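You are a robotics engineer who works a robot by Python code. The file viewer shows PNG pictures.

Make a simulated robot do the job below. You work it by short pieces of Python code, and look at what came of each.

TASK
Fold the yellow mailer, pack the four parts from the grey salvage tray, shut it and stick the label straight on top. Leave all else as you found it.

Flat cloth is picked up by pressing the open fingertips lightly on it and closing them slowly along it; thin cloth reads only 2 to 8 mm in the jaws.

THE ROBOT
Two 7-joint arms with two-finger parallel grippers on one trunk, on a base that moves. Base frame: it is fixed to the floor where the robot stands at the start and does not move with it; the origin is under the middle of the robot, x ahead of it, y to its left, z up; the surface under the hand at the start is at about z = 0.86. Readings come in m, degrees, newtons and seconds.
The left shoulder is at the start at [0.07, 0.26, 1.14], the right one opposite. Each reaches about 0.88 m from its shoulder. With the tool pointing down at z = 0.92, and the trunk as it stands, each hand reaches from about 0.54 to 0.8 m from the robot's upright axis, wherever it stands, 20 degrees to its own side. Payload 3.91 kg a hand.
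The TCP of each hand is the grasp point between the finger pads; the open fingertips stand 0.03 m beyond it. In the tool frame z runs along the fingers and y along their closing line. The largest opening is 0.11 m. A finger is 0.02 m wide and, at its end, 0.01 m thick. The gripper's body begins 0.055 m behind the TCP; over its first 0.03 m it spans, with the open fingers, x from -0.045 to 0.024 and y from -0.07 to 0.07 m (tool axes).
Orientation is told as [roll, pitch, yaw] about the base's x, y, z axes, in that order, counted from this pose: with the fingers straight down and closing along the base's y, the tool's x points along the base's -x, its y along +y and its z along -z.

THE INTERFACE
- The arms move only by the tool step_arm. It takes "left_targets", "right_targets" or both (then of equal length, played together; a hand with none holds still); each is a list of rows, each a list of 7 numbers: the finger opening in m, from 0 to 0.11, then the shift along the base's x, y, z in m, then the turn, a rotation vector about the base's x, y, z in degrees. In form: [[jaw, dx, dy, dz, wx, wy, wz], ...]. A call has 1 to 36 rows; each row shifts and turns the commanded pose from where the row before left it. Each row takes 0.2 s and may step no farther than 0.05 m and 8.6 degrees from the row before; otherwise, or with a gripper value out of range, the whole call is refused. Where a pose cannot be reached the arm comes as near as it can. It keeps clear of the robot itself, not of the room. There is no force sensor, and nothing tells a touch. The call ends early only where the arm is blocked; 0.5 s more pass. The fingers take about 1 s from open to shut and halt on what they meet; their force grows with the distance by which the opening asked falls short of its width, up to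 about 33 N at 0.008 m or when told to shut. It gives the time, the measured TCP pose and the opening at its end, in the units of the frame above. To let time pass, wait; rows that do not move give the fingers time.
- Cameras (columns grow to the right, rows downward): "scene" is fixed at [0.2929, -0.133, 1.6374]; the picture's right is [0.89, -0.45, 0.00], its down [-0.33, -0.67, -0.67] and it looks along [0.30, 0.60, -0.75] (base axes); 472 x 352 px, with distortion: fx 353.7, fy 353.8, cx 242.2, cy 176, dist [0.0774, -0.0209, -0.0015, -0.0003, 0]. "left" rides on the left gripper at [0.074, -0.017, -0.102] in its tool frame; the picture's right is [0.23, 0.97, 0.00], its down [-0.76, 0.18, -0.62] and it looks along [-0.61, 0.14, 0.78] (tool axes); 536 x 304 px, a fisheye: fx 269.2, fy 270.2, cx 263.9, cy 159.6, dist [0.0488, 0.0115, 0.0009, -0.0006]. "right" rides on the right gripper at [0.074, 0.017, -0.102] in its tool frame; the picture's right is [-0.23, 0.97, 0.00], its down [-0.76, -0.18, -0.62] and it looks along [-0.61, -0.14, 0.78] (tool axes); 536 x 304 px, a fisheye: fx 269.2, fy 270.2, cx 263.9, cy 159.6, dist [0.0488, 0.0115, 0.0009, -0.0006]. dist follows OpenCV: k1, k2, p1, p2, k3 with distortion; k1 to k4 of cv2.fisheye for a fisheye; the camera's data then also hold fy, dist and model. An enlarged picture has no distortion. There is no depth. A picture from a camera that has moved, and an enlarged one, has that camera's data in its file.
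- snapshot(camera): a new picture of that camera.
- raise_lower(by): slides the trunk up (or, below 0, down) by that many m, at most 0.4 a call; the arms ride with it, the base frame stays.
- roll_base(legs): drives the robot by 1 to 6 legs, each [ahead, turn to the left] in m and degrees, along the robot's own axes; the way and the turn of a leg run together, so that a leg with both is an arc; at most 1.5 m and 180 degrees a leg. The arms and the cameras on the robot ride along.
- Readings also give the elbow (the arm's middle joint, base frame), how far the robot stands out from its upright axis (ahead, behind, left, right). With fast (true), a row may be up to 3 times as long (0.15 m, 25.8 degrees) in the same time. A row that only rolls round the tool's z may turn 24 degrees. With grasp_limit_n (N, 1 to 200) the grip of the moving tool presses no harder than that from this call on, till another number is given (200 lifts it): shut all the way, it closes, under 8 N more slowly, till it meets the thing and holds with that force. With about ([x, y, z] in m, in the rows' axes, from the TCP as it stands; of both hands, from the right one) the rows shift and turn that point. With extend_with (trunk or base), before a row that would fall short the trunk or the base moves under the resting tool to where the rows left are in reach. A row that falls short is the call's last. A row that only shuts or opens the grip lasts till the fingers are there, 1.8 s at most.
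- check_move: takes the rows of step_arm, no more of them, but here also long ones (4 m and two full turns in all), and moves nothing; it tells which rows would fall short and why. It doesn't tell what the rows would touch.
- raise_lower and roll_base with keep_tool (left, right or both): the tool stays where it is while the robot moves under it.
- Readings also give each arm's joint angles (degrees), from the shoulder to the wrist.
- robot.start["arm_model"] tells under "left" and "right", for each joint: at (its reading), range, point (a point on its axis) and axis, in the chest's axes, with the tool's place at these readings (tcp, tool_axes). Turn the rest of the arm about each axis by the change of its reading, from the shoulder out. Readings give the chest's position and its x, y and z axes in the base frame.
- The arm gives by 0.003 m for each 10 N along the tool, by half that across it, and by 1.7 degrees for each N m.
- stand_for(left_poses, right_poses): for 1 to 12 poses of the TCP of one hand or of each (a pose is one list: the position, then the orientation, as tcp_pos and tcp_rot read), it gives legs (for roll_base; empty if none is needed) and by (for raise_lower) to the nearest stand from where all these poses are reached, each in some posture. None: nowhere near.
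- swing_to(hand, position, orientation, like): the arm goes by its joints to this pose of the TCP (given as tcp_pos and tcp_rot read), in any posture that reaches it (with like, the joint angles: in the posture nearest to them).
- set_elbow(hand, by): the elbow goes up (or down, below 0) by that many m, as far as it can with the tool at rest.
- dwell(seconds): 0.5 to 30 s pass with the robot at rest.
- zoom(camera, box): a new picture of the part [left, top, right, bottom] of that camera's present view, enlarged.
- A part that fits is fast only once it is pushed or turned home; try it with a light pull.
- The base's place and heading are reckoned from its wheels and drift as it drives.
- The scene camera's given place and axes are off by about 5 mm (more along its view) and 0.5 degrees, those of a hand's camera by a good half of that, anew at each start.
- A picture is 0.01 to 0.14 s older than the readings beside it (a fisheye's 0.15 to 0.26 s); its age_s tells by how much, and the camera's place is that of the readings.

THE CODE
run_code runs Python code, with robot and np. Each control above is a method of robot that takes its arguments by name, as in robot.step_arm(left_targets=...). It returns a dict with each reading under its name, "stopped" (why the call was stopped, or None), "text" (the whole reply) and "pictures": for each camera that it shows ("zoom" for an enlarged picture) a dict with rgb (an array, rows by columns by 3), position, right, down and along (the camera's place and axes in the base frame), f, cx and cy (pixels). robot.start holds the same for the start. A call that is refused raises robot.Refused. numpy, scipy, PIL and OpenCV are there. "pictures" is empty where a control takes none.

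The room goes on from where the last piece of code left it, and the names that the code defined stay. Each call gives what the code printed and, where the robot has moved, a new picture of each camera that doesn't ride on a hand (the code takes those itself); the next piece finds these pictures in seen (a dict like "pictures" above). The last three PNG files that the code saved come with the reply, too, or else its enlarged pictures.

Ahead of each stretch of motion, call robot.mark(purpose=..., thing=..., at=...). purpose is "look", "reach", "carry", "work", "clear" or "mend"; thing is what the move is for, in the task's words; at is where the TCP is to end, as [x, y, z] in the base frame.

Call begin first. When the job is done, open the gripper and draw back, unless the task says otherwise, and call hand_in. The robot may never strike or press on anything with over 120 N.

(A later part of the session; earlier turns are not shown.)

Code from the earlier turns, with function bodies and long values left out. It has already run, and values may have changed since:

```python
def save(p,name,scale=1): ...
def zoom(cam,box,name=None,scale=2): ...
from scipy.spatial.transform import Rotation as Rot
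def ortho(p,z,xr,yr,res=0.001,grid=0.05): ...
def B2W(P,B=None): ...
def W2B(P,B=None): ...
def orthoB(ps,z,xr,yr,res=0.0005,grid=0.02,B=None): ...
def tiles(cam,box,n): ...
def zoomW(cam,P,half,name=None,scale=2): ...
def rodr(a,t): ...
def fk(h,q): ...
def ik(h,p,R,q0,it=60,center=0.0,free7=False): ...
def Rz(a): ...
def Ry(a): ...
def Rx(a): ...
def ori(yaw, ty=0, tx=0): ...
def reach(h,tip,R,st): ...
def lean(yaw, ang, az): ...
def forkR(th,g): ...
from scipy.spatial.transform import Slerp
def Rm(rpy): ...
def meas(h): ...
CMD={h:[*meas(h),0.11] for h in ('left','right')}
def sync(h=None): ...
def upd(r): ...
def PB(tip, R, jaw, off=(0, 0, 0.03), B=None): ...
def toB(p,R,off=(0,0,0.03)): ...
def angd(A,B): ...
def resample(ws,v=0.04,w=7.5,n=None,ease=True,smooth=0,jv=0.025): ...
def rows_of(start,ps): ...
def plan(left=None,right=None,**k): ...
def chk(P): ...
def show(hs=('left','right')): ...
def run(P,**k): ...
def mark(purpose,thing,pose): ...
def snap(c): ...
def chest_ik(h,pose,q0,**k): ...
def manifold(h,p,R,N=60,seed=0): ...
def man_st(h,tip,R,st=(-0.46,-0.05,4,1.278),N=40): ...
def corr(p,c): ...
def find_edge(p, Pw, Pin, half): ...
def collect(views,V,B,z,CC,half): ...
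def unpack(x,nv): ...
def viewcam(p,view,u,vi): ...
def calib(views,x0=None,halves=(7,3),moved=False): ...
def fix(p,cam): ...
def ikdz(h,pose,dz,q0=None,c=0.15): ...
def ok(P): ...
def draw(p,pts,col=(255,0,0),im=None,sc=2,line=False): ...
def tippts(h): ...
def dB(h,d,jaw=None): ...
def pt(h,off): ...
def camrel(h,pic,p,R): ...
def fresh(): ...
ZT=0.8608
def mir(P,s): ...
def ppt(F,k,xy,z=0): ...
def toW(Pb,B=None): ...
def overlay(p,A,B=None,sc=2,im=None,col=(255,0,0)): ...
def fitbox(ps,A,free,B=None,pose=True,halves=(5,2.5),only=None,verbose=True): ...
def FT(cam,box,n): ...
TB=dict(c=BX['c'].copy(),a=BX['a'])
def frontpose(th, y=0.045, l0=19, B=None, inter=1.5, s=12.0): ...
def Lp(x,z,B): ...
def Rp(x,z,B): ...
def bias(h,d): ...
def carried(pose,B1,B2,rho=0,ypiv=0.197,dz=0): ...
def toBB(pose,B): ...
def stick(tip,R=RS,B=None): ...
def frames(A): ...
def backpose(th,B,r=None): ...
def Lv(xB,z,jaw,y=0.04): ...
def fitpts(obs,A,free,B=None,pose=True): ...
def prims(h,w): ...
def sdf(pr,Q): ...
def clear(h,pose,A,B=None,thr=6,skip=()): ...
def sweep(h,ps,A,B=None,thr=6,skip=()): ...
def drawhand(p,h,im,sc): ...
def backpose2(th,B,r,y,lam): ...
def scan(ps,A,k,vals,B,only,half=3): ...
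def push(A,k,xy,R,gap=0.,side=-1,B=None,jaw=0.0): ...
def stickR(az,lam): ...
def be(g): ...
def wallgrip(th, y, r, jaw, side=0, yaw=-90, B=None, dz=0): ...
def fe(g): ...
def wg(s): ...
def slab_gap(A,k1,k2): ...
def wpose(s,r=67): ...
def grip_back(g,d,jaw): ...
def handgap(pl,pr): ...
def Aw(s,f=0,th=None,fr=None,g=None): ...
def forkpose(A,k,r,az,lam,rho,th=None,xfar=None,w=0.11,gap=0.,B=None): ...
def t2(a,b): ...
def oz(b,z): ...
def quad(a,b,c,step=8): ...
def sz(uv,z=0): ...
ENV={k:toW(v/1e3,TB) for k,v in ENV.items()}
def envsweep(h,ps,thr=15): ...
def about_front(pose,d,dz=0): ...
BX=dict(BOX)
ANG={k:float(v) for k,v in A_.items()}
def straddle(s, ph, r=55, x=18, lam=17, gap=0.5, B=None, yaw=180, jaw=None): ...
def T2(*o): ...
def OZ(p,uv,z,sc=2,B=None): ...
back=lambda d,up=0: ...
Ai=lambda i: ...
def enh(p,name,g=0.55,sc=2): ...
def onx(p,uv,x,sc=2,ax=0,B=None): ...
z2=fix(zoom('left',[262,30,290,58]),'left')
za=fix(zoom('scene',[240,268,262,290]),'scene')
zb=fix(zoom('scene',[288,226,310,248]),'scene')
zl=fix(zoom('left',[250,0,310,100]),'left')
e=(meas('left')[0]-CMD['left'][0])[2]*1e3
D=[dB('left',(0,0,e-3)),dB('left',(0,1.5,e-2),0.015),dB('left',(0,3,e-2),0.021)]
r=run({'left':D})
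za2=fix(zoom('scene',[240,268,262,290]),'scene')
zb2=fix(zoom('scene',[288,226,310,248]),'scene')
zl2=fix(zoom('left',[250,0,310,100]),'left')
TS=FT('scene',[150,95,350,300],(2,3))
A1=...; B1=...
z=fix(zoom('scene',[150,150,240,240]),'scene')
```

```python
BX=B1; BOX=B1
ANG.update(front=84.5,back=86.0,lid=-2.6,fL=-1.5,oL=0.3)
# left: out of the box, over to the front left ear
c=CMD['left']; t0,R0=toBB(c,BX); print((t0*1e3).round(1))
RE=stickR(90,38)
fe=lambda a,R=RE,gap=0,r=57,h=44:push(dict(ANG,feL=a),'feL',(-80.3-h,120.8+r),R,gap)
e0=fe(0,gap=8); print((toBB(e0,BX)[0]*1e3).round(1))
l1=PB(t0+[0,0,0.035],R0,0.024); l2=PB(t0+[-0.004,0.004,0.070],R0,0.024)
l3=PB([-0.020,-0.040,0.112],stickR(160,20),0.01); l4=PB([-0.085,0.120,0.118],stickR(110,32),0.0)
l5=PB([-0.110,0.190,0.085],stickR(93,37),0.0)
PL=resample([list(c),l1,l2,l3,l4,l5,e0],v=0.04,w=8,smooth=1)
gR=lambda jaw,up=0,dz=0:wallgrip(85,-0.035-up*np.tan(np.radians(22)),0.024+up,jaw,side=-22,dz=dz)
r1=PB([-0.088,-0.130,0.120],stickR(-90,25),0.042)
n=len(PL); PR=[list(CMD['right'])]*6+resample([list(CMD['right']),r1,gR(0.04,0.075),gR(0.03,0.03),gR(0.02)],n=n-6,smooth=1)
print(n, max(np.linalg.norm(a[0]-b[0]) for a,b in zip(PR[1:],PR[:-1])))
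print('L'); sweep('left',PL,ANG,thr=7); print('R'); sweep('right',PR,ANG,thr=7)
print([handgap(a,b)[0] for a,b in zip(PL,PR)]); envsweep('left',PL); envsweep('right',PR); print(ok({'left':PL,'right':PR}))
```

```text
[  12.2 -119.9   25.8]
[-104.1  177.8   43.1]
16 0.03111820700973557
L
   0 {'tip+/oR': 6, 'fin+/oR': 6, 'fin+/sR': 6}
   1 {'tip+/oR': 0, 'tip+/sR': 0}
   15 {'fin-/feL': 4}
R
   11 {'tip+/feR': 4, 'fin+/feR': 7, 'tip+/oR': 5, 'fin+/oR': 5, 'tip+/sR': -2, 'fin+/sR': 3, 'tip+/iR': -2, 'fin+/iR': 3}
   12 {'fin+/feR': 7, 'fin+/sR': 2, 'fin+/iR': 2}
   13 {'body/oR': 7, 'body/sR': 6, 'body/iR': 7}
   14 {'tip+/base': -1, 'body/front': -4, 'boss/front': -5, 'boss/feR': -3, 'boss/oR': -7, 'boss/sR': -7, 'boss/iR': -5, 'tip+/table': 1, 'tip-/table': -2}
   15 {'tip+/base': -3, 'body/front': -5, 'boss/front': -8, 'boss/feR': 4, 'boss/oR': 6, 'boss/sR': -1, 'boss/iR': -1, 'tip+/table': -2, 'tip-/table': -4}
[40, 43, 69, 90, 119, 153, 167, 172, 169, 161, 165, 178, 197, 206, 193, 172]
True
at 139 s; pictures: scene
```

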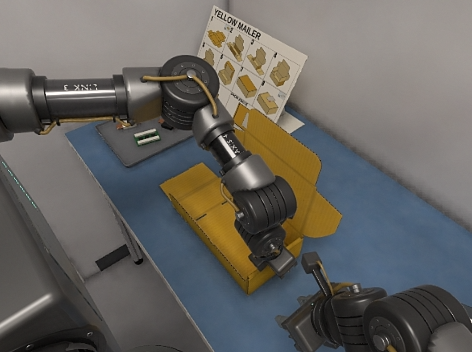

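```python
l0=PB(t0+[0,0,0.014],R0,0.025); l1=PB(t0+[0,0,0.046],R0,0.025); l2=PB(t0+[-0.004,0.004,0.076],stickR(175,17),0.025)
PL=[l0,l1,l2]+resample([l2,l3,l4,l5,e0],v=0.04,w=8,smooth=1,ease=False)
gR=lambda jaw,up=0,dz=0:wallgrip(85,-0.035-up/1e3*np.tan(np.radians(12)),26+up,jaw,side=-22,dz=dz)
r1=PB([-0.088,-0.130,0.128],stickR(-90,25),0.042)
n=len(PL); PR=[list(CMD['right'])]*4+resample([list(CMD['right']),r1,gR(0.04,72),gR(0.032,30),gR(0.02)],n=n-4,smooth=1)
print(n, max(np.linalg.norm(a[0]-b[0]) for a,b in zip(PR[1:],PR[:-1])))
print('L'); sweep('left',PL,ANG,thr=7); print('R'); sweep('right',PR,ANG,thr=7)
print([handgap(a,b)[0] for a,b in zip(PL,PR)]); envsweep('left',PL); envsweep('right',PR); print(ok({'left':PL,'right':PR}))
# ear sweeps
EF=[fe(a) for a in (12,32,52,72,92,112,130,146,157,163)]
AF=[12,32,52,72,92,112,130,146,157,163]
print('EF'); sweep('left',EF,lambda i:dict(ANG,feL=AF[i]),thr=6); print([handgap(a,gR(0))[0] for a in EF]); print([(toBB(p,BX)[0]*1e3).round().tolist() for p in EF])
```

```text
15 0.02702740304825073
L
   14 {'fin-/feL': 4}
R
[40, 37, 51, 81, 98, 110, 120, 130, 128, 124, 123, 133, 157, 174, 169]
True
EF
   0 {'tip-/feL': 0, 'fin-/feL': -1}
   1 {'tip-/feL': 0, 'fin-/feL': 4}
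   2 {'tip-/feL': 0}
   3 {'tip+/feL': 3, 'tip-/feL': 0}
   4 {'tip+/feL': 0, 'tip-/feL': 0}
   5 {'tip+/feL': 1, 'tip-/feL': 4}
   6 {'tip+/feL': 1}
   7 {'tip+/feL': 1, 'fin+/feL': 6}
   8 {'tip+/feL': 1, 'fin+/feL': 4}
   9 {'tip+/feL': 0, 'fin+/feL': 2}
[171, 170, 164, 152, 134, 118, 102, 86, 75, 70]
[[-85.0, 179.0, 45.0], [-66.0, 177.0, 47.0], [-48.0, 167.0, 48.0], [-34.0, 150.0, 50.0], [-27.0, 128.0, 50.0], [-27.0, 111.0, 50.0], [-33.0, 94.0, 50.0], [-42.0, 81.0, 49.0], [-51.0, 73.0, 48.0], [-56.0, 70.0, 48.0]]
at 139 s; pictures: scene
```

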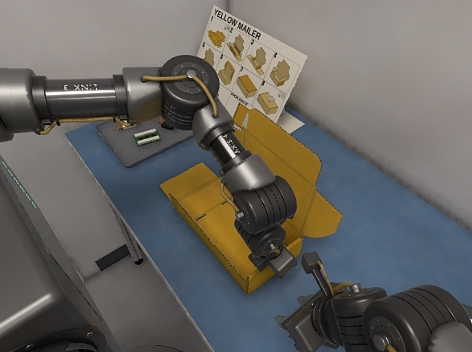

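```python
mark('reach','front wall and left ears of the yellow mailer',PR[-1])
PR[-1][2]=0.016
PR2=PR+[gR(0.0),gR(0.0),gR(0.0,dz=-4)]; PL2=PL+[PL[-1]]*3
r=run({'left':PL2,'right':PR2})
ps={c:snap(c) for c in ('left','right')}
z=fix(zoom('scene',[150,95,350,300]),'scene'); save(overlay(z,ANG,BX,2.5),'o.png')
save(ps['left'],'left.png',2); save(ps['right'],'right.png',2); fresh(); show()
```

```text
l tipB [-102.6  179.4   43.4] zB [ 0.   -0.62 -0.79] err [1.4 1.7 0.3] 0.3 jaw 0.0 q [77, 60, -116, 120, -30, 1, -133] el [-0.21  0.53  1.26]
r tipB [-81.3 -35.3  26.3] zB [ 0.08  0.38 -0.92] err [ 1.2 -0.4  3.2] 0.2 jaw 0.0029 q [73, 16, -105, 115, -55, -30, -91] el [-0.04 -0.37  1.2 ]
l tipB [-102.1  177.4   43.7] zB [ 0.   -0.62 -0.79] err [ 1.8 -0.4  0.6] 0.3 jaw 0.0 q [77, 60, -116, 120, -30, 1, -133] el [-0.21  0.53  1.26]
r tipB [-80.6 -34.2  24.4] zB [ 0.08  0.38 -0.92] err [1.9 0.7 1.3] 0.3 jaw 0.0029 q [73, 16, -105, 115, -55, -30, -91] el [-0.04 -0.37  1.2 ]
at 145 s; pictures: scene, o.png, left.png, right.png
```

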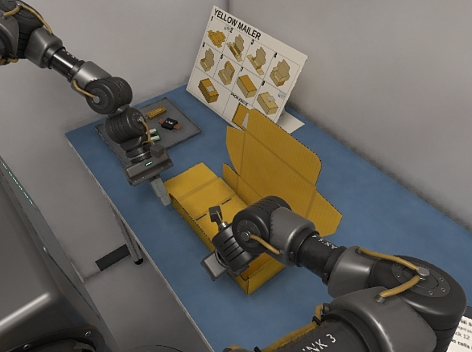

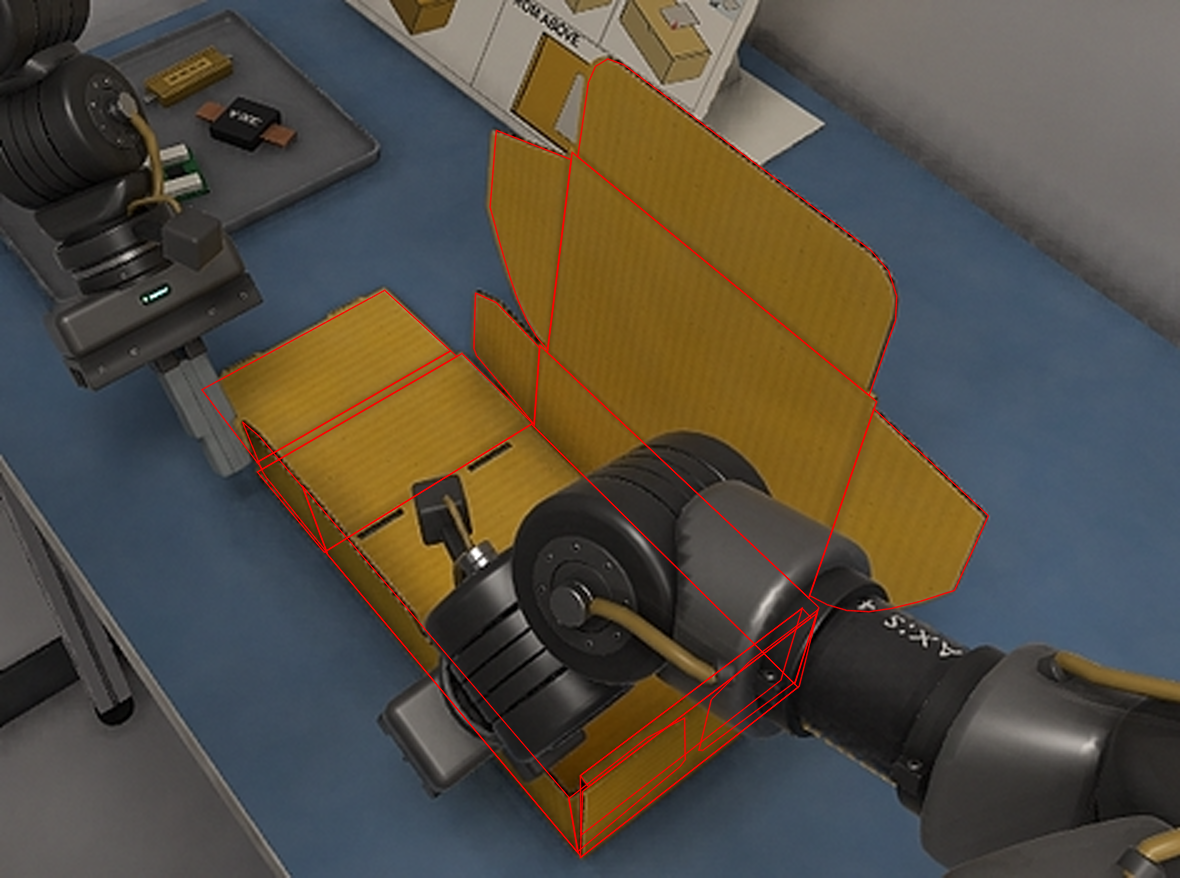

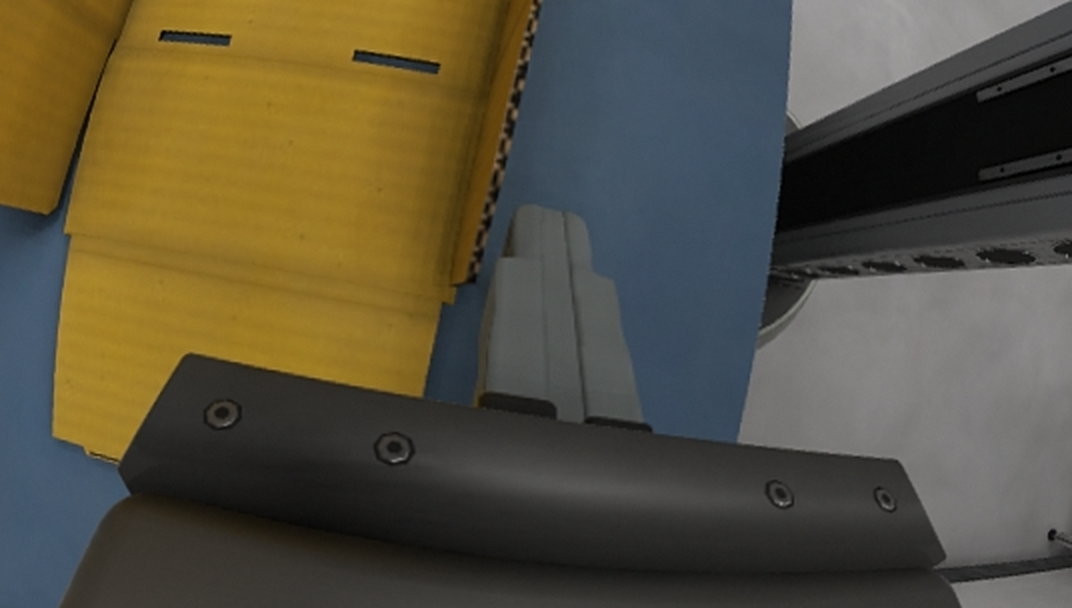

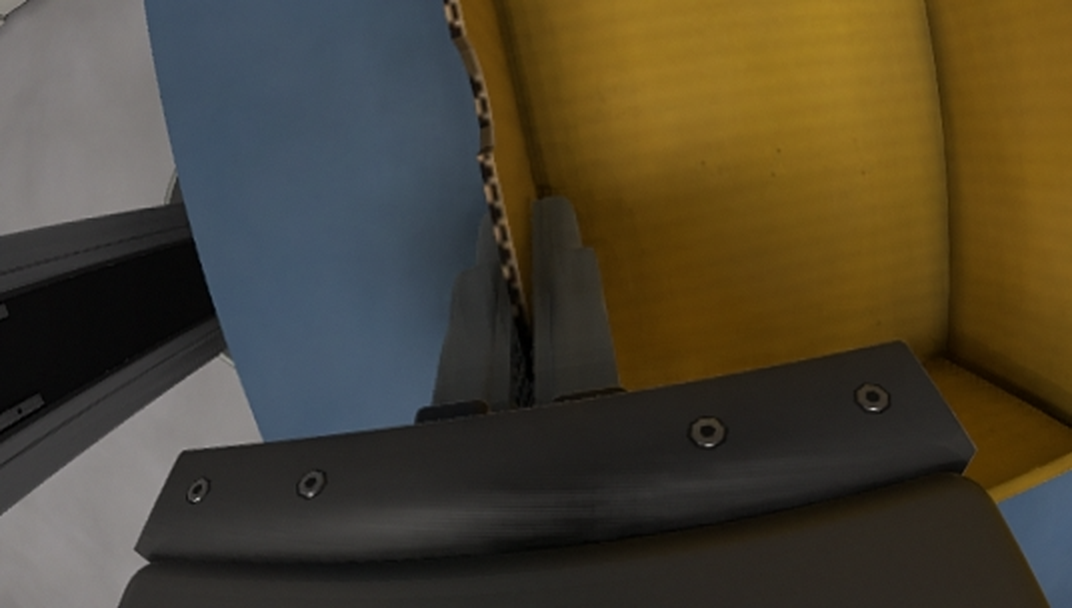

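```python
be=lambda a,R,gap=0,r=57,h=44:push(dict(ANG,beL=a),'beL',(80+h,120.8+r),R,gap)
R42=stickR(90,42)
REL=[fe(150,h=50),fe(128,h=60,r=56),fe(104,h=73,r=56,gap=2)]
b0=be(-5,R42,gap=8)
TR=resample([REL[-1],PB([0.020,0.185,0.078],stickR(90,40),0),PB([0.075,0.224,0.055],R42,0),PB([0.108,0.215,0.045],R42,0),b0],v=0.036,smooth=1,ease=False)
AB=[10,28,46,64,82,100,116,131,145,156,163]; AZ=[90,90,92,98,108,119,130,140,148,153,155]; LM=[42,42,42,41,40,39,38,37,36,36,36]
EB=[be(a,stickR(z_,l_)) for a,z_,l_ in zip(AB,AZ,LM)]
print([round(angd(a[1],b[1]),1) for a,b in zip(EB[1:],EB[:-1])])
A85=dict(ANG,feL=86)
print('TR',len(TR)); sweep('left',TR,A85,thr=7); print('EB'); sweep('left',EB,lambda i:dict(A85,beL=AB[i]),thr=8)
print([handgap(a,CMD['right'])[0] for a in EB]); print([(toBB(p,BX)[0]*1e3).round().tolist() for p in REL+TR+EB])
envsweep('left',EF+REL+TR+EB)
```

```text
[np.float64(0.0), np.float64(2.0), np.float64(6.1), np.float64(10.0), np.float64(11.0), np.float64(11.0), np.float64(10.0), np.float64(8.1), np.float64(5.0), np.float64(2.0)]
TR 7
   5 {'tip+/beL': 0}
   6 {'tip+/beL': 5, 'fin+/beL': 1}
EB
   0 {'tip+/beL': 0, 'fin+/beL': -1}
   1 {'tip+/beL': 1, 'fin+/beL': 5}
   2 {'tip+/beL': 1, 'tip-/beL': 8}
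   3 {'tip+/beL': 2, 'tip-/beL': 6}
   4 {'tip+/beL': 2, 'tip-/beL': 5}
   5 {'tip+/beL': 1, 'tip-/beL': 4}
   6 {'tip+/beL': 1, 'tip-/beL': 3}
   7 {'tip+/beL': 1, 'tip-/beL': 2}
   8 {'tip+/beL': 1, 'tip-/beL': 1}
   9 {'tip+/beL': 2, 'tip-/beL': 1}
   10 {'tip+/beL': 2, 'tip-/beL': 1}
[234, 227, 212, 188, 156, 123, 95, 71, 51, 45, 45]
[[-45.0, 78.0, 55.0], [-34.0, 97.0, 66.0], [-30.0, 120.0, 79.0], [-10.0, 146.0, 79.0], [10.0, 171.0, 77.0], [33.0, 192.0, 72.0], [57.0, 209.0, 63.0], [83.0, 216.0, 53.0], [102.0, 204.0, 46.0], [107.0, 176.0, 43.0], [86.0, 179.0, 45.0], [69.0, 178.0, 46.0], [52.0, 170.0, 47.0], [38.0, 158.0, 48.0], [28.0, 141.0, 49.0], [25.0, 122.0, 49.0], [27.0, 106.0, 49.0], [33.0, 91.0, 49.0], [43.0, 80.0, 48.0], [51.0, 73.0, 47.0], [57.0, 69.0, 47.0]]
at 145 s; pictures: none, as the robot has not moved
```

```python
b0=be(-5,R42,gap=7,r=60)
TR=resample([REL[-1],PB([0.020,0.190,0.078],stickR(90,40),0),PB([0.078,0.232,0.055],R42,0),PB([0.118,0.216,0.045],R42,0),b0],v=0.036,smooth=1,ease=False)
sweep('left',TR,A85,thr=7)
P={'left':EF+REL+TR}; print(ok(P))
mark('work','front left ear of the yellow mailer',EF[-1])
r=run({'left':EF})
z1=fix(zoom('scene',[150,150,260,250]),'scene'); save(overlay(z1,dict(ANG,feL=163),BX,2),'o1.png'); show(('right',))
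if not r.get('stopped'):
    mark('reach','back left ear of the yellow mailer',TR[-1]); r=run({'left':REL+TR})
z=fix(zoom('scene',[150,130,270,250]),'scene'); save(overlay(z,A85,BX,2.5),'o.png')
pl=fix(snap('left'),'left'); save(overlay(pl,A85,BX,2),'left.png')
```

```text
5 {'tip+/beL': 7}
   6 {'tip+/beL': 4, 'fin+/beL': 0}
True
l tipB [-56.2  70.6  46.6] zB [ 0.01 -0.62 -0.79] err [-0.3  0.8 -1.1] 0.5 jaw 0.0 q [76, 42, -111, 115, -31, -5, -120] el [-0.13  0.46  1.24]
r tipB [-80.8 -35.3  26.2] zB [ 0.09  0.38 -0.92] err [ 1.5 -0.3  3.1] 0.4 jaw 0.0029 q [73, 16, -105, 115, -55, -30, -91] el [-0.03 -0.37  1.21]
l tipB [107.3 180.2  42.6] zB [-0.   -0.67 -0.74] err [ 0.9  1.2 -0.8] 0.1 jaw 0.0 q [79, 39, -112, 73, -33, 34, -137] el [-0.11  0.44  1.25]
at 150 s; pictures: scene, o1.png, o.png, left.png
```

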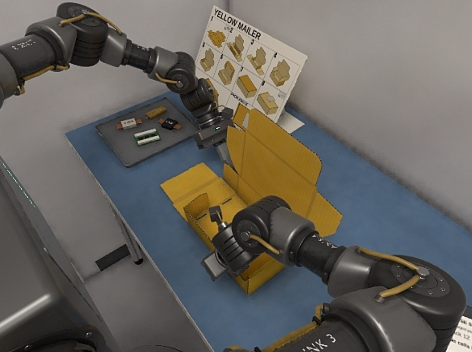

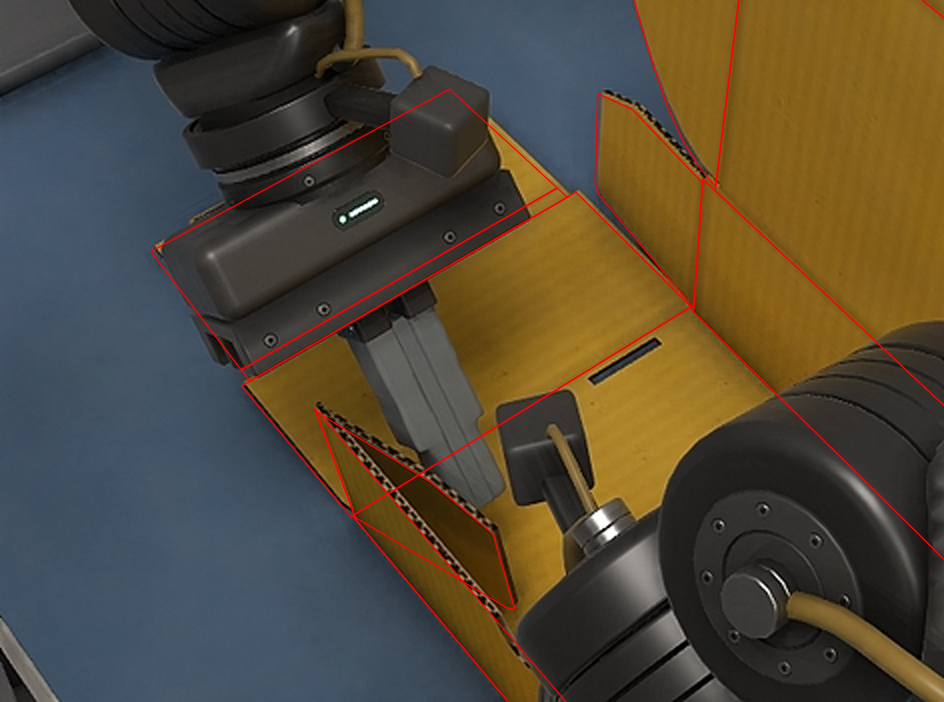

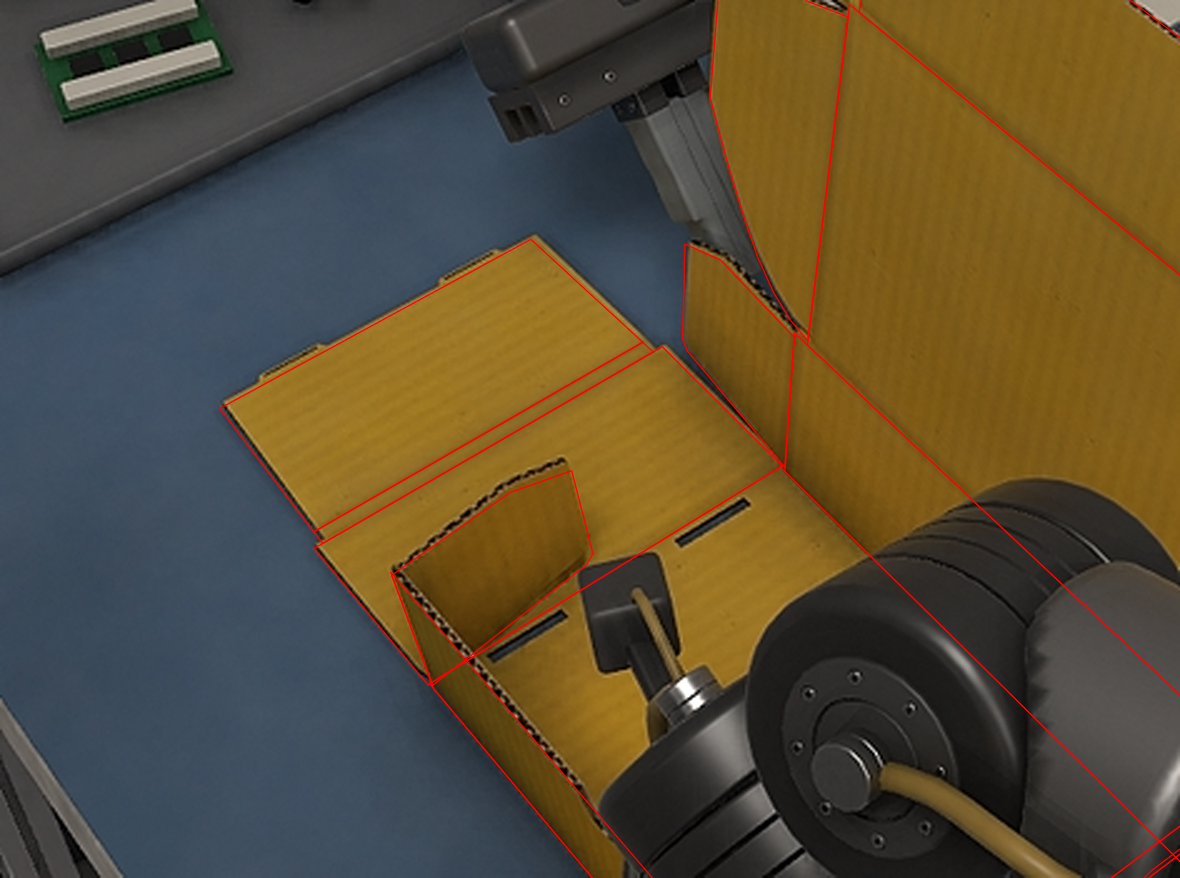

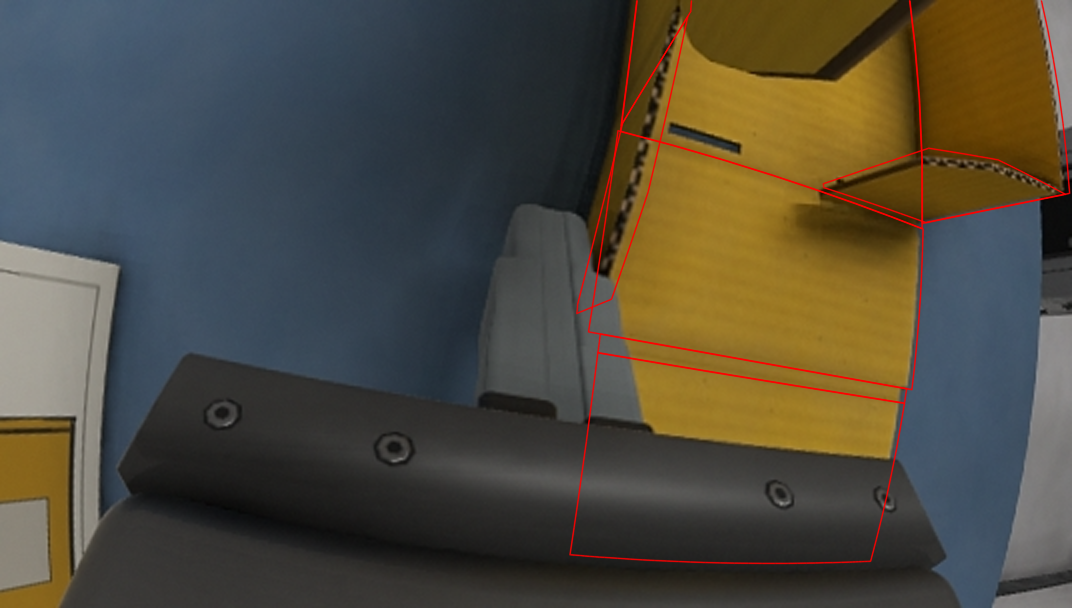

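```python
AB=[10,28,46,64,82,100,116,131,145,156,164]
EB=[be(a,stickR(z_,l_)) for a,z_,l_ in zip(AB,[90,92,98,106,114,122,130,138,146,152,155],LM)]
print([round(angd(a[1],b[1]),1) for a,b in zip(EB[1:],EB[:-1])])
sweep('left',EB,lambda i:dict(A85,beL=AB[i]),thr=8,skip=('beL',)); print(ok({'left':EB}))
mark('work','back left ear of the yellow mailer',EB[-1])
r=run({'left':EB})
z1=fix(zoom('scene',[150,130,270,250]),'scene'); save(overlay(z1,dict(ANG,feL=83,beL=164),BX,2.5),'o1.png'); show(('right',))
pl=fix(snap('left'),'left'); save(overlay(pl,dict(ANG,feL=83,beL=164),BX,2),'left.png')
```

```text
[np.float64(2.0), np.float64(6.0), np.float64(8.1), np.float64(8.1), np.float64(8.1), np.float64(8.1), np.float64(8.1), np.float64(8.1), np.float64(6.0), np.float64(3.0)]
True
l tipB [57.3 69.  46.7] zB [ 0.54 -0.25 -0.81] err [-0.3  0.1 -0.2] 0.3 jaw 0.0 q [72, 30, -102, 113, -45, -49, -54] el [-0.09  0.39  1.21]
r tipB [-81.1 -35.3  26. ] zB [ 0.09  0.37 -0.92] err [ 1.3 -0.3  2.9] 0.3 jaw 0.0029 q [73, 15, -105, 115, -55, -30, -91] el [-0.03 -0.37  1.21]
at 152 s; pictures: scene, o1.png, left.png
```

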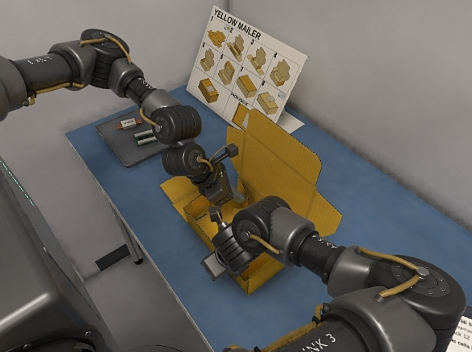

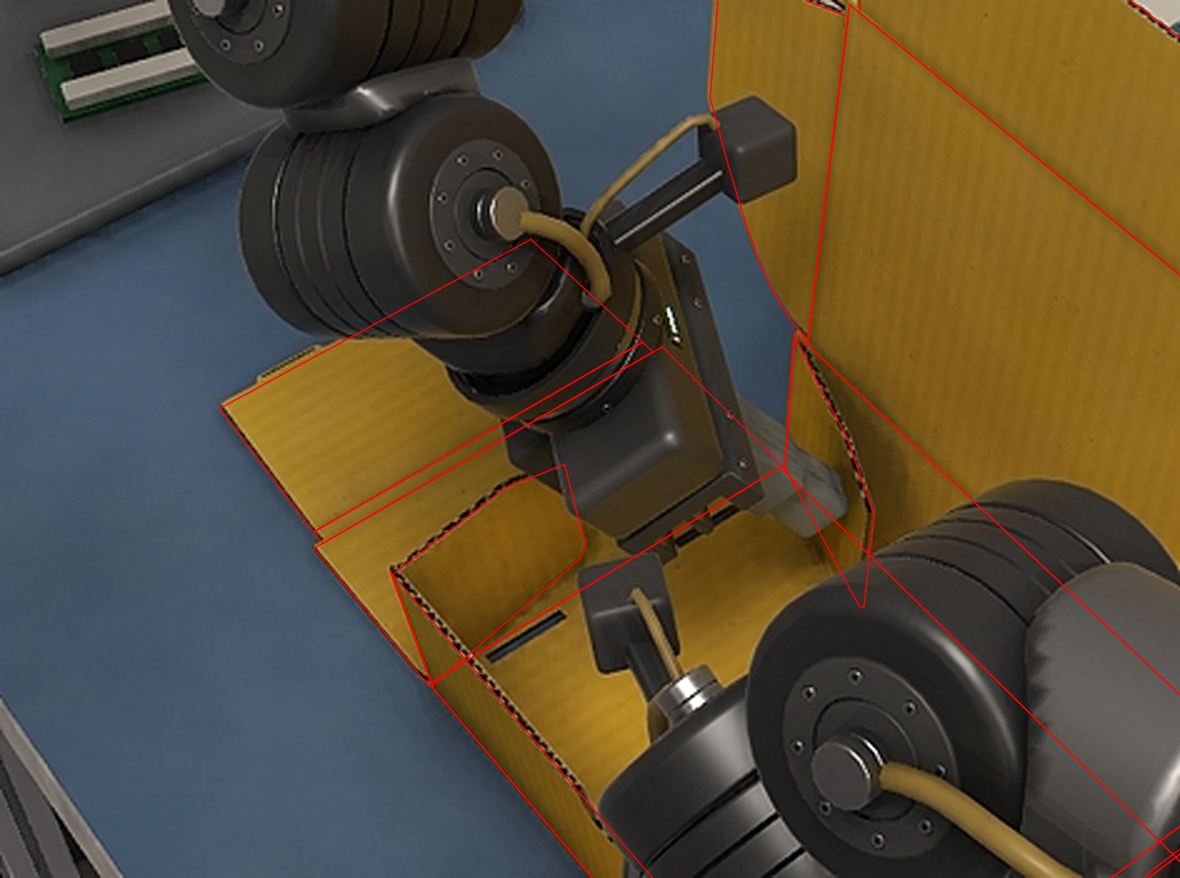

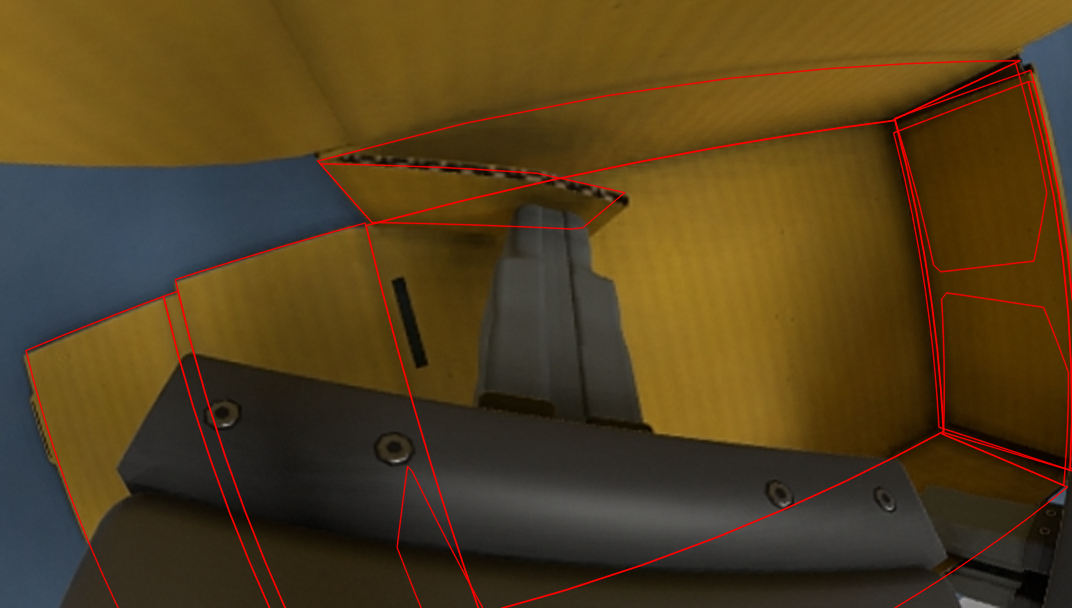

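```python
zl=fix(zoom('left',[425,55,500,135]),'left'); enh(zl,'zl.png',sc=1.6)
zl=fix(zoom('left',[435,135,510,225]),'left'); enh(zl,'zl2.png',sc=1.6)
A0=dict(ANG,feL=83,beL=83,oL=0)
RELB=[be(152,stickR(148,36),h=50),be(132,stickR(140,38),h=59,r=56),be(110,stickR(133,40),h=72,r=56,gap=2)]
RHO=5.5; AR=dict(A0,roll=RHO,dz=124.6*np.sin(np.radians(RHO)))
R66=stickR(90,66)
ent=PB([0,0.303,0.015],R66,0)
T2_=resample([RELB[-1],PB([0.018,0.165,0.088],stickR(120,45),0),PB([0.006,0.255,0.078],stickR(100,56),0),PB([0.0,0.308,0.052],stickR(92,63),0),PB([0.0,0.310,0.028],R66,0),ent],v=0.04,w=8,smooth=1,ease=False)
g0=gR(0.0)
rollR=lambda rho,dz=0:carried(g0,BX,BX,rho=-rho,ypiv=-0.1246,dz=dz)
n=len(T2_); rh=[0]*(n-5)+[0.6,2,3.6,5,RHO]
RRo=[list(CMD['right'])]*(n-6)+[rollR(0,-0.001)]+[rollR(x) for x in rh[-5:]]
print(n,[(toBB(p,BX)[0]*1e3).round().tolist() for p in RELB+T2_]); print((toBB(RRo[-1],BX)[0]*1e3).round(1))
sweep('left',T2_,lambda i:dict(A0,roll=rh[i],dz=124.6*np.sin(np.radians(rh[i]))),thr=8)
envsweep('left',RELB+T2_,thr=25); print(ok({'left':RELB+T2_,'right':[list(CMD['right'])]*3+RRo}))
```

```text
8 [[48.0, 75.0, 53.0], [36.0, 91.0, 63.0], [28.0, 115.0, 77.0], [23.0, 141.0, 82.0], [18.0, 167.0, 86.0], [14.0, 195.0, 85.0], [11.0, 223.0, 81.0], [7.0, 252.0, 76.0], [3.0, 281.0, 64.0], [0.0, 300.0, 44.0], [-0.0, 303.0, 15.0]]
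[-82.6 -38.   35.5]
   7 {'tip+/table': 6, 'tip-/table': 6}
  env 9 {'boss/tray': 20}
  env 10 {'car+/tray': 20, 'car-/tray': 19, 'body/tray': 8, 'boss/tray': -10, 'wrist/tray': 6, 'j6/tray': 23}
True
at 152 s; pictures: scene, zl.png, zl2.png
```

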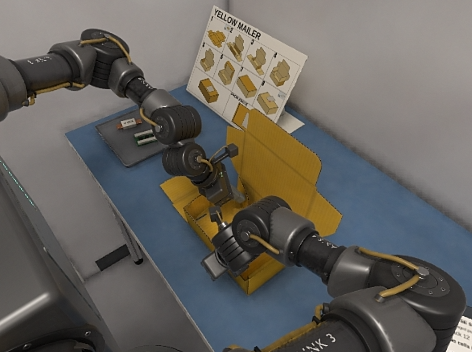

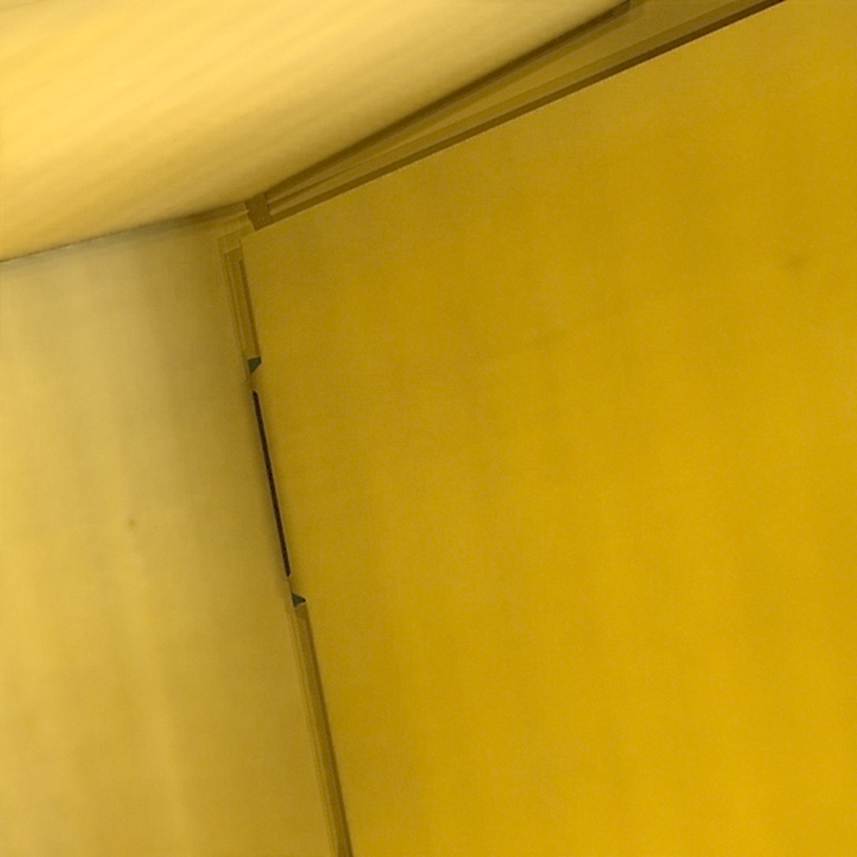

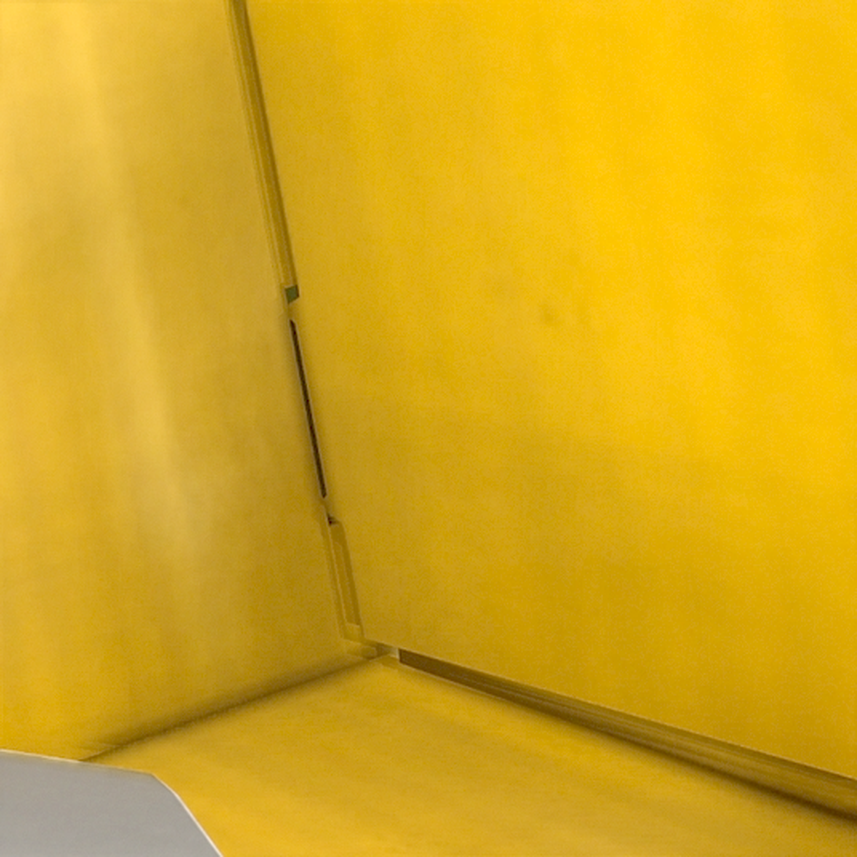

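```python
print({k:(np.round((W2B(E,TB).min(0)-[0,0,ZT])*1e3),np.round((W2B(E,TB).max(0)-[0,0,ZT])*1e3)) for k,E in ENV.items()})
RHO=6.5; Arho=lambda r,**k:dict(A0,roll=r,dz=124.6*np.sin(np.radians(r)),**k)
R60=stickR(90,59)
ent=PB([0,0.300,0.020],R60,0)
T2_=resample([RELB[-1],PB([0.018,0.165,0.090],stickR(120,45),0),PB([0.006,0.255,0.082],stickR(100,53),0),PB([0.0,0.312,0.058],stickR(92,57),0),PB([0.0,0.312,0.030],R60,0),ent],v=0.036,w=8,smooth=1,ease=False)
n=len(T2_); rh=[0]*(n-5)+[0.7,2.3,4.2,5.8,RHO]
RRo=[list(CMD['right'])]*(n-6)+[rollR(0,-0.001)]+[rollR(x) for x in rh[-5:]]
print(n,[(toBB(p,BX)[0]*1e3).round().tolist() for p in T2_])
sweep('left',T2_,lambda i:Arho(rh[i]),thr=8); envsweep('left',RELB+T2_,thr=15)
def touch(A,k,xy,R,jaw,fing='+',gap=0.):
    # place the given finger's tip against the outer face of panel k at xy
    F=frames(A); n=-F[k][0][:,2]; w=jaw*500
    ys={'+':(w,w+10),'-':(-w,-w-10),'both':(-w-10,w+10)}[fing]
    C=np.array([(x,y,30) for x in(-10,10) for y in ys],float)@R.T; cen=C.mean(0); d=-((C-cen)@n).min()
    return PB((ppt(F,k,xy)[0]*1e3+n*(1.15+gap+d)-cen)/1e3,R,jaw,off=(0,0,0))
FR=lambda lam:Rx(-lam)@lean(180,17,180)
def sl(R1,R2,u): return Slerp([0,1],Rot.from_matrix(np.array([R1,R2])))(u).as_matrix()
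W1=[PB([0,0.280,0.020],R60,0),PB([0,0.260,0.023],stickR(90,61),0)]; AW=[Arho(RHO)]*2; RW=[rollR(RHO)]*2
for s_,rho,tipy,tipz,lam in((9,4.5,250,34,65),(14,2.2,243,42,69),(21,0.4,236,43,72)):
    pass
for s_,rho,r_,lam in((7,5,124,65),(14,2.6,119,70),(22,0.5,115,73),(29,0,113,74)):
    A=Arho(rho,oL=s_); W1.append(touch(A,'iL',(0,123.5+r_),stickR(90,lam),0,'both',gap=max(0,(160-r_)*np.tan(np.radians(90-lam-s_-rho))))); AW.append(A); RW.append(rollR(rho,-0.004 if rho==0 else 0))
SS=np.linspace(29,90,13)[1:]
for i,s_ in enumerate(SS):
    u=(i+1)/12; A=Arho(0,oL=s_); jaw=0 if i<9 else 0.02*(i-8)
    W1.append(touch(A,'iL',(6*u,123.5+113+3*u),sl(stickR(90,74),FR(57),u),jaw,'both' if i<6 else '+')); AW.append(A); RW.append(RW[-1])
for ph,lam,r2,gap in((13,52,43,0),(26,47,48,0),(39,41,52,0),(53,35,55,0),(67,29,57,0),(80,23,58,0),(92,17,58,0)):
    A=Arho(0,oL=90,sL=min(ph,84),iL=max(0,ph-84),feL=90,beL=90); W1.append(touch(A,'iL',(8,201.5+r2+3),FR(lam),0.066,'+')); AW.append(A); RW.append(RW[-1])
print([round(angd(a[1],b[1]),1) for a,b in zip(W1[1:],W1[:-1])])
for i,p in enumerate(W1):
    t,R=toBB(p,BX); w=p[2]/2; print(i,(t*1e3).round(),'low',((t-R[:,1]*w)*1e3).round(),clear('left',p,AW[i],thr=6),handgap(p,RW[i])[0])
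envsweep('left',W1,thr=12)
```

```text
{'disp': (array([ 112., -545.,   20.]), array([ 265., -387.,   75.])), 'label': (array([  88., -536.,   75.]), array([ 228., -419.,   75.])), 'tray': (array([-107.,  385.,   24.]), array([157., 617.,  24.])), 'card': (array([247., 203.,   0.]), array([405., 628., 270.]))}
8 [[23.0, 142.0, 84.0], [18.0, 170.0, 87.0], [14.0, 200.0, 87.0], [9.0, 231.0, 83.0], [5.0, 262.0, 77.0], [2.0, 289.0, 65.0], [0.0, 304.0, 45.0], [0.0, 300.0, 20.0]]
  env 10 {'boss/tray': 5}
[np.float64(2.0), np.float64(4.0), np.float64(5.0), np.float64(3.0), np.float64(1.0), np.float64(7.5), np.float64(7.5), np.float64(7.5), np.float64(7.5), np.float64(7.5), np.float64(7.5), np.float64(7.5), np.float64(7.5), np.float64(7.5), np.float64(7.5), np.float64(7.5), np.float64(7.5), np.float64(5.0), np.float64(5.0), np.float64(6.0), np.float64(6.0), np.float64(6.0), np.float64(6.0), np.float64(6.0)]
0 [  0. 280.  20.] low [  0. 280.  20.] {} 312
1 [  0. 260.  23.] low [  0. 260.  23.] {'tip+/iL': 4, 'fin+/iL': 0, 'tip-/iL': 4, 'fin-/iL': 0} 292
2 [  0. 248.  30.] low [  0. 248.  30.] {'tip+/iL': 4, 'fin+/iL': -1, 'tip-/iL': 4, 'fin-/iL': -1} 280
3 [  0. 241.  33.] low [  0. 241.  33.] {'tip+/iL': 1, 'fin+/iL': 0, 'tip-/iL': 1, 'fin-/iL': 0} 273
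4 [ -0. 234.  37.] low [ -0. 234.  37.] {'tip+/iL': 0, 'fin+/iL': 2, 'tip-/iL': 0, 'fin-/iL': 2} 265
5 [ -0. 228.  46.] low [ -0. 228.  46.] {'tip+/iL': 0, 'fin+/iL': 5, 'tip-/iL': 0, 'fin-/iL': 5} 257
6 [  1. 224.  55.] low [  1. 224.  55.] {'tip+/iL': 1, 'tip-/iL': 2} 250
7 [  1. 219.  63.] low [  1. 219.  63.] {'tip+/iL': 1, 'tip-/iL': 3} 242
8 [  2. 214.  71.] low [  2. 214.  71.] {'tip+/iL': 1, 'tip-/iL': 4} 233
9 [  2. 208.  79.] low [  2. 208.  79.] {'tip+/iL': 0, 'tip-/iL': 5} 225
10 [  3. 200.  87.] low [  3. 200.  87.] {'tip+/iL': 2, 'tip-/iL': 6} 216
11 [  3. 192.  94.] low [  3. 192.  94.] {'tip+/iL': 1} 207
12 [  7. 182.  98.] low [  7. 182.  98.] {'tip+/iL': 1} 199
13 [  6. 172. 103.] low [  6. 172. 103.] {'tip+/iL': 1} 188
14 [  6. 162. 107.] low [  6. 162. 107.] {'tip+/iL': 1} 176
15 [  9. 157. 102.] low [ 11. 162.  94.] {'tip+/iL': 1} 165
16 [  9. 153.  95.] low [ 11. 164.  79.] {'tip+/iL': 1} 156
17 [  6. 149.  88.] low [  6. 165.  63.] {'tip+/iL': 1} 147
18 [  8. 142.  95.] low [  8. 163.  69.] {'tip+/iL': 1} 137
19 [  8. 132. 100.] low [  8. 154.  75.] {'tip+/iL': 1} 126
20 [  8. 121. 100.] low [  8. 146.  78.] {'tip+/iL': 0} 114
21 [  8. 111.  96.] low [  8. 138.  77.] {'tip+/iL': 0} 94
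22 [  8. 103.  88.] low [  8. 132.  72.] {'tip+/iL': 0} 76
23 [ 8. 99. 80.] low [  8. 130.  67.] {'tip-/oL': 4, 'tip+/iL': 0} 64
24 [ 8. 99. 72.] low [  8. 130.  63.] {'tip-/oL': 5, 'tip+/iL': 0} 57
  env 0 {'boss/tray': 11}
at 152 s; pictures: none, as the robot has not moved
```

```python
mark('reach','left wing of the yellow mailer',ent)
r=run({'left':RELB+T2_,'right':[list(CMD['right'])]*3+RRo})
z1=fix(zoom('scene',[145,120,275,250]),'scene')
pl=fix(snap('left'),'left')
A2,B2=fitbox([z1,pl],Arho(RHO),['roll','pitch','oL','feL','beL'],B=BX,only=['iL','oL','base','fL','feL','beL'])
save(overlay(z1,A2,B2,2.5),'o1.png'); fresh(); im=overlay(pl,A2,B2,2); save(drawhand(pl,'left',im,2),'left.png')
print((ppt(frames(A2),'iL',[(-74,283.4),(0,283.4),(73,283.4)])*1e3).round(1))
```

```text
l tipB [  0.2 300.6  18.6] zB [-0.   -0.86 -0.51] err [ 0.2  0.6 -1.5] 0.1 jaw 0.0 q [67, 56, -112, 72, -22, 55, -150] el [-0.2   0.52  1.22]
r tipB [-82.8 -39.5  36.1] zB [ 0.08  0.47 -0.88] err [-0.2 -0.7 -0.9] 0.4 jaw 0.0027 q [71, 22, -103, 118, -48, -30, -98] el [-0.05 -0.41  1.2 ]
pose vs BX [ 0.5 -1. ] -0.25 {'roll': np.float64(6.1), 'pitch': np.float64(0.5), 'oL': np.float64(1.2), 'feL': np.float64(80.1), 'beL': np.float64(81.3)}
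   n/res {'base': (13, 0.2), 'beL': (5, 0.5), 'fL': (10, 0.2), 'feL': (1, 0.0), 'iL': (35, 0.2), 'oL': (13, 0.4)}
[[-74.  281.4  49.2]
 [  0.  281.4  48.6]
 [ 73.  281.5  48. ]]
at 155 s; pictures: scene, o1.png, left.png
```

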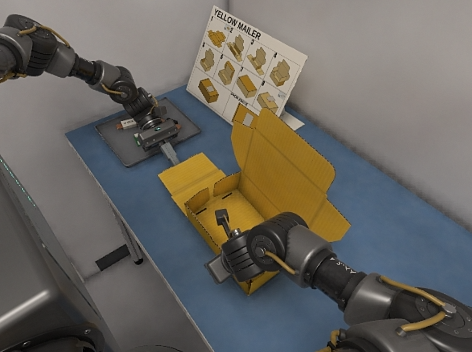

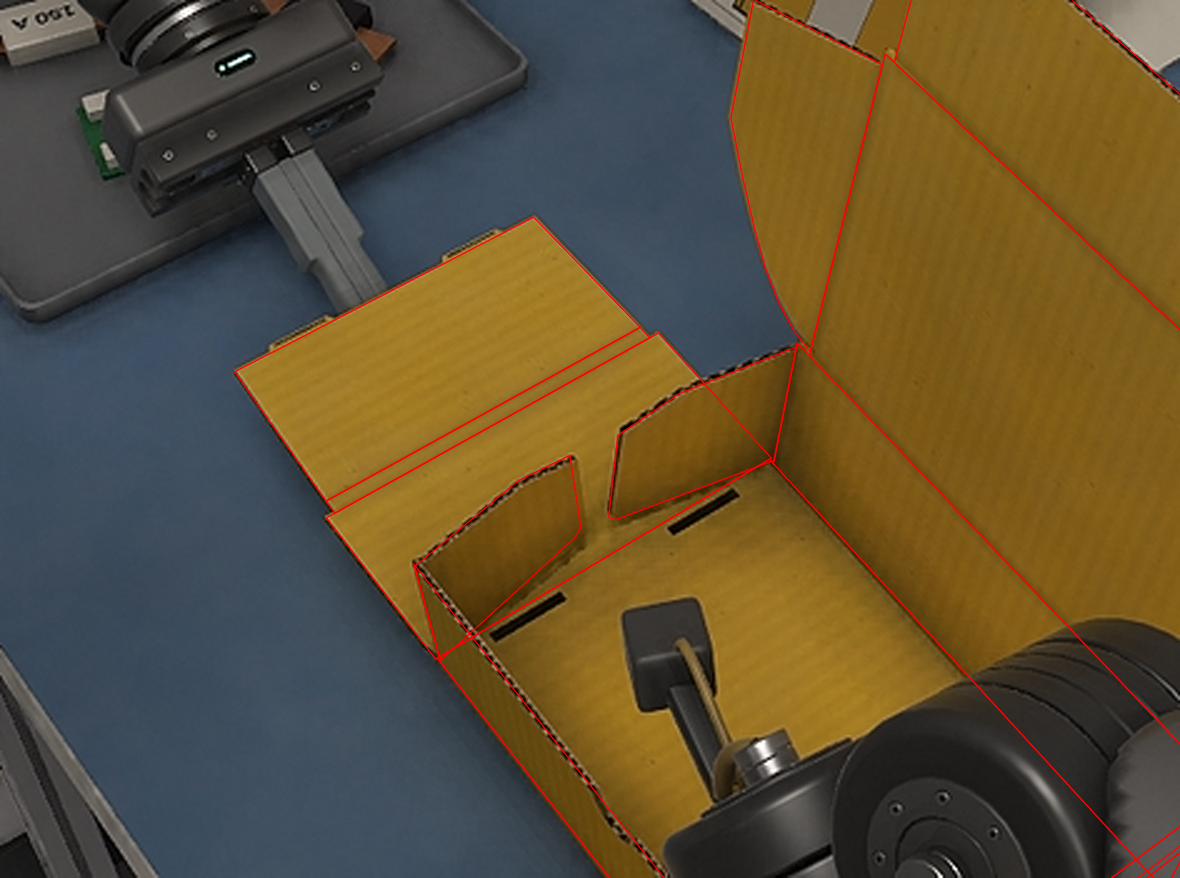

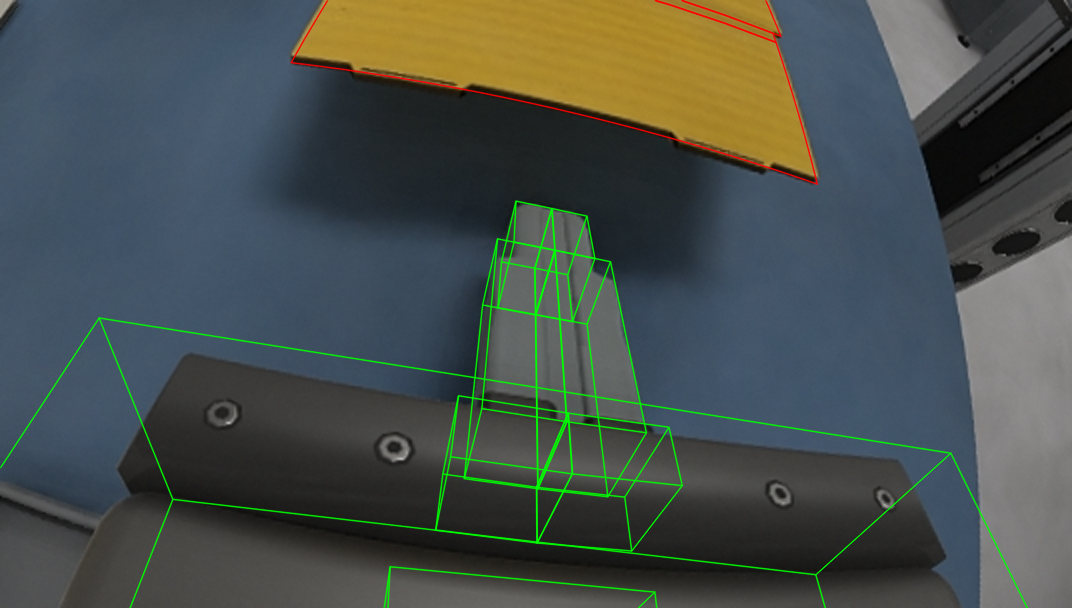

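```python
zl=fix(zoom('left',[165,15,245,60]),'left'); enh(zl,'zl.png',0.7,sc=2)
P={'left':W1[:12],'right':RW[:12]}; print(ok(P))
mark('work','left side wall of the yellow mailer',W1[17])
r=run(P)
z1=fix(zoom('scene',[145,120,275,250]),'scene')
pl=fix(snap('left'),'left')
A2,B2=fitbox([z1],dict(AW[11],oL=55,sL=8,feL=86,beL=86),['oL','sL','feL','beL'],B=BX,only=['iL','oL','base','fL','feL','beL','fR'])
save(overlay(z1,A2,B2,2.5),'o1.png'); fresh(); im=overlay(pl,A2,B2,2); save(im,'left.png'); print(AW[11]['oL'])
```

```text
True
l tipB [  3.2 192.3  92.5] zB [ 0.21 -0.91 -0.35] err [ 0.1  0.2 -1.1] 0.2 jaw 0.0 q [49, 63, -83, 98, -16, 32, -95] el [-0.26  0.54  1.19]
r tipB [-83.6 -35.5  25. ] zB [ 0.08  0.38 -0.92] err [-1.1 -0.7  1.9] 0.5 jaw 0.0027 q [73, 16, -105, 115, -55, -30, -91] el [-0.04 -0.37  1.2 ]
pose vs BX [ 0. -2.] -0.53 {'oL': np.float64(55.8), 'sL': np.float64(8.5), 'feL': np.float64(84.1), 'beL': np.float64(83.8)}
   n/res {'base': (7, 0.3), 'beL': (2, 0.6), 'fL': (12, 0.2), 'feL': (3, 0.2), 'iL': (23, 0.1), 'oL': (11, 0.1)}
59.5
at 158 s; pictures: scene, zl.png, o1.png, left.png
```

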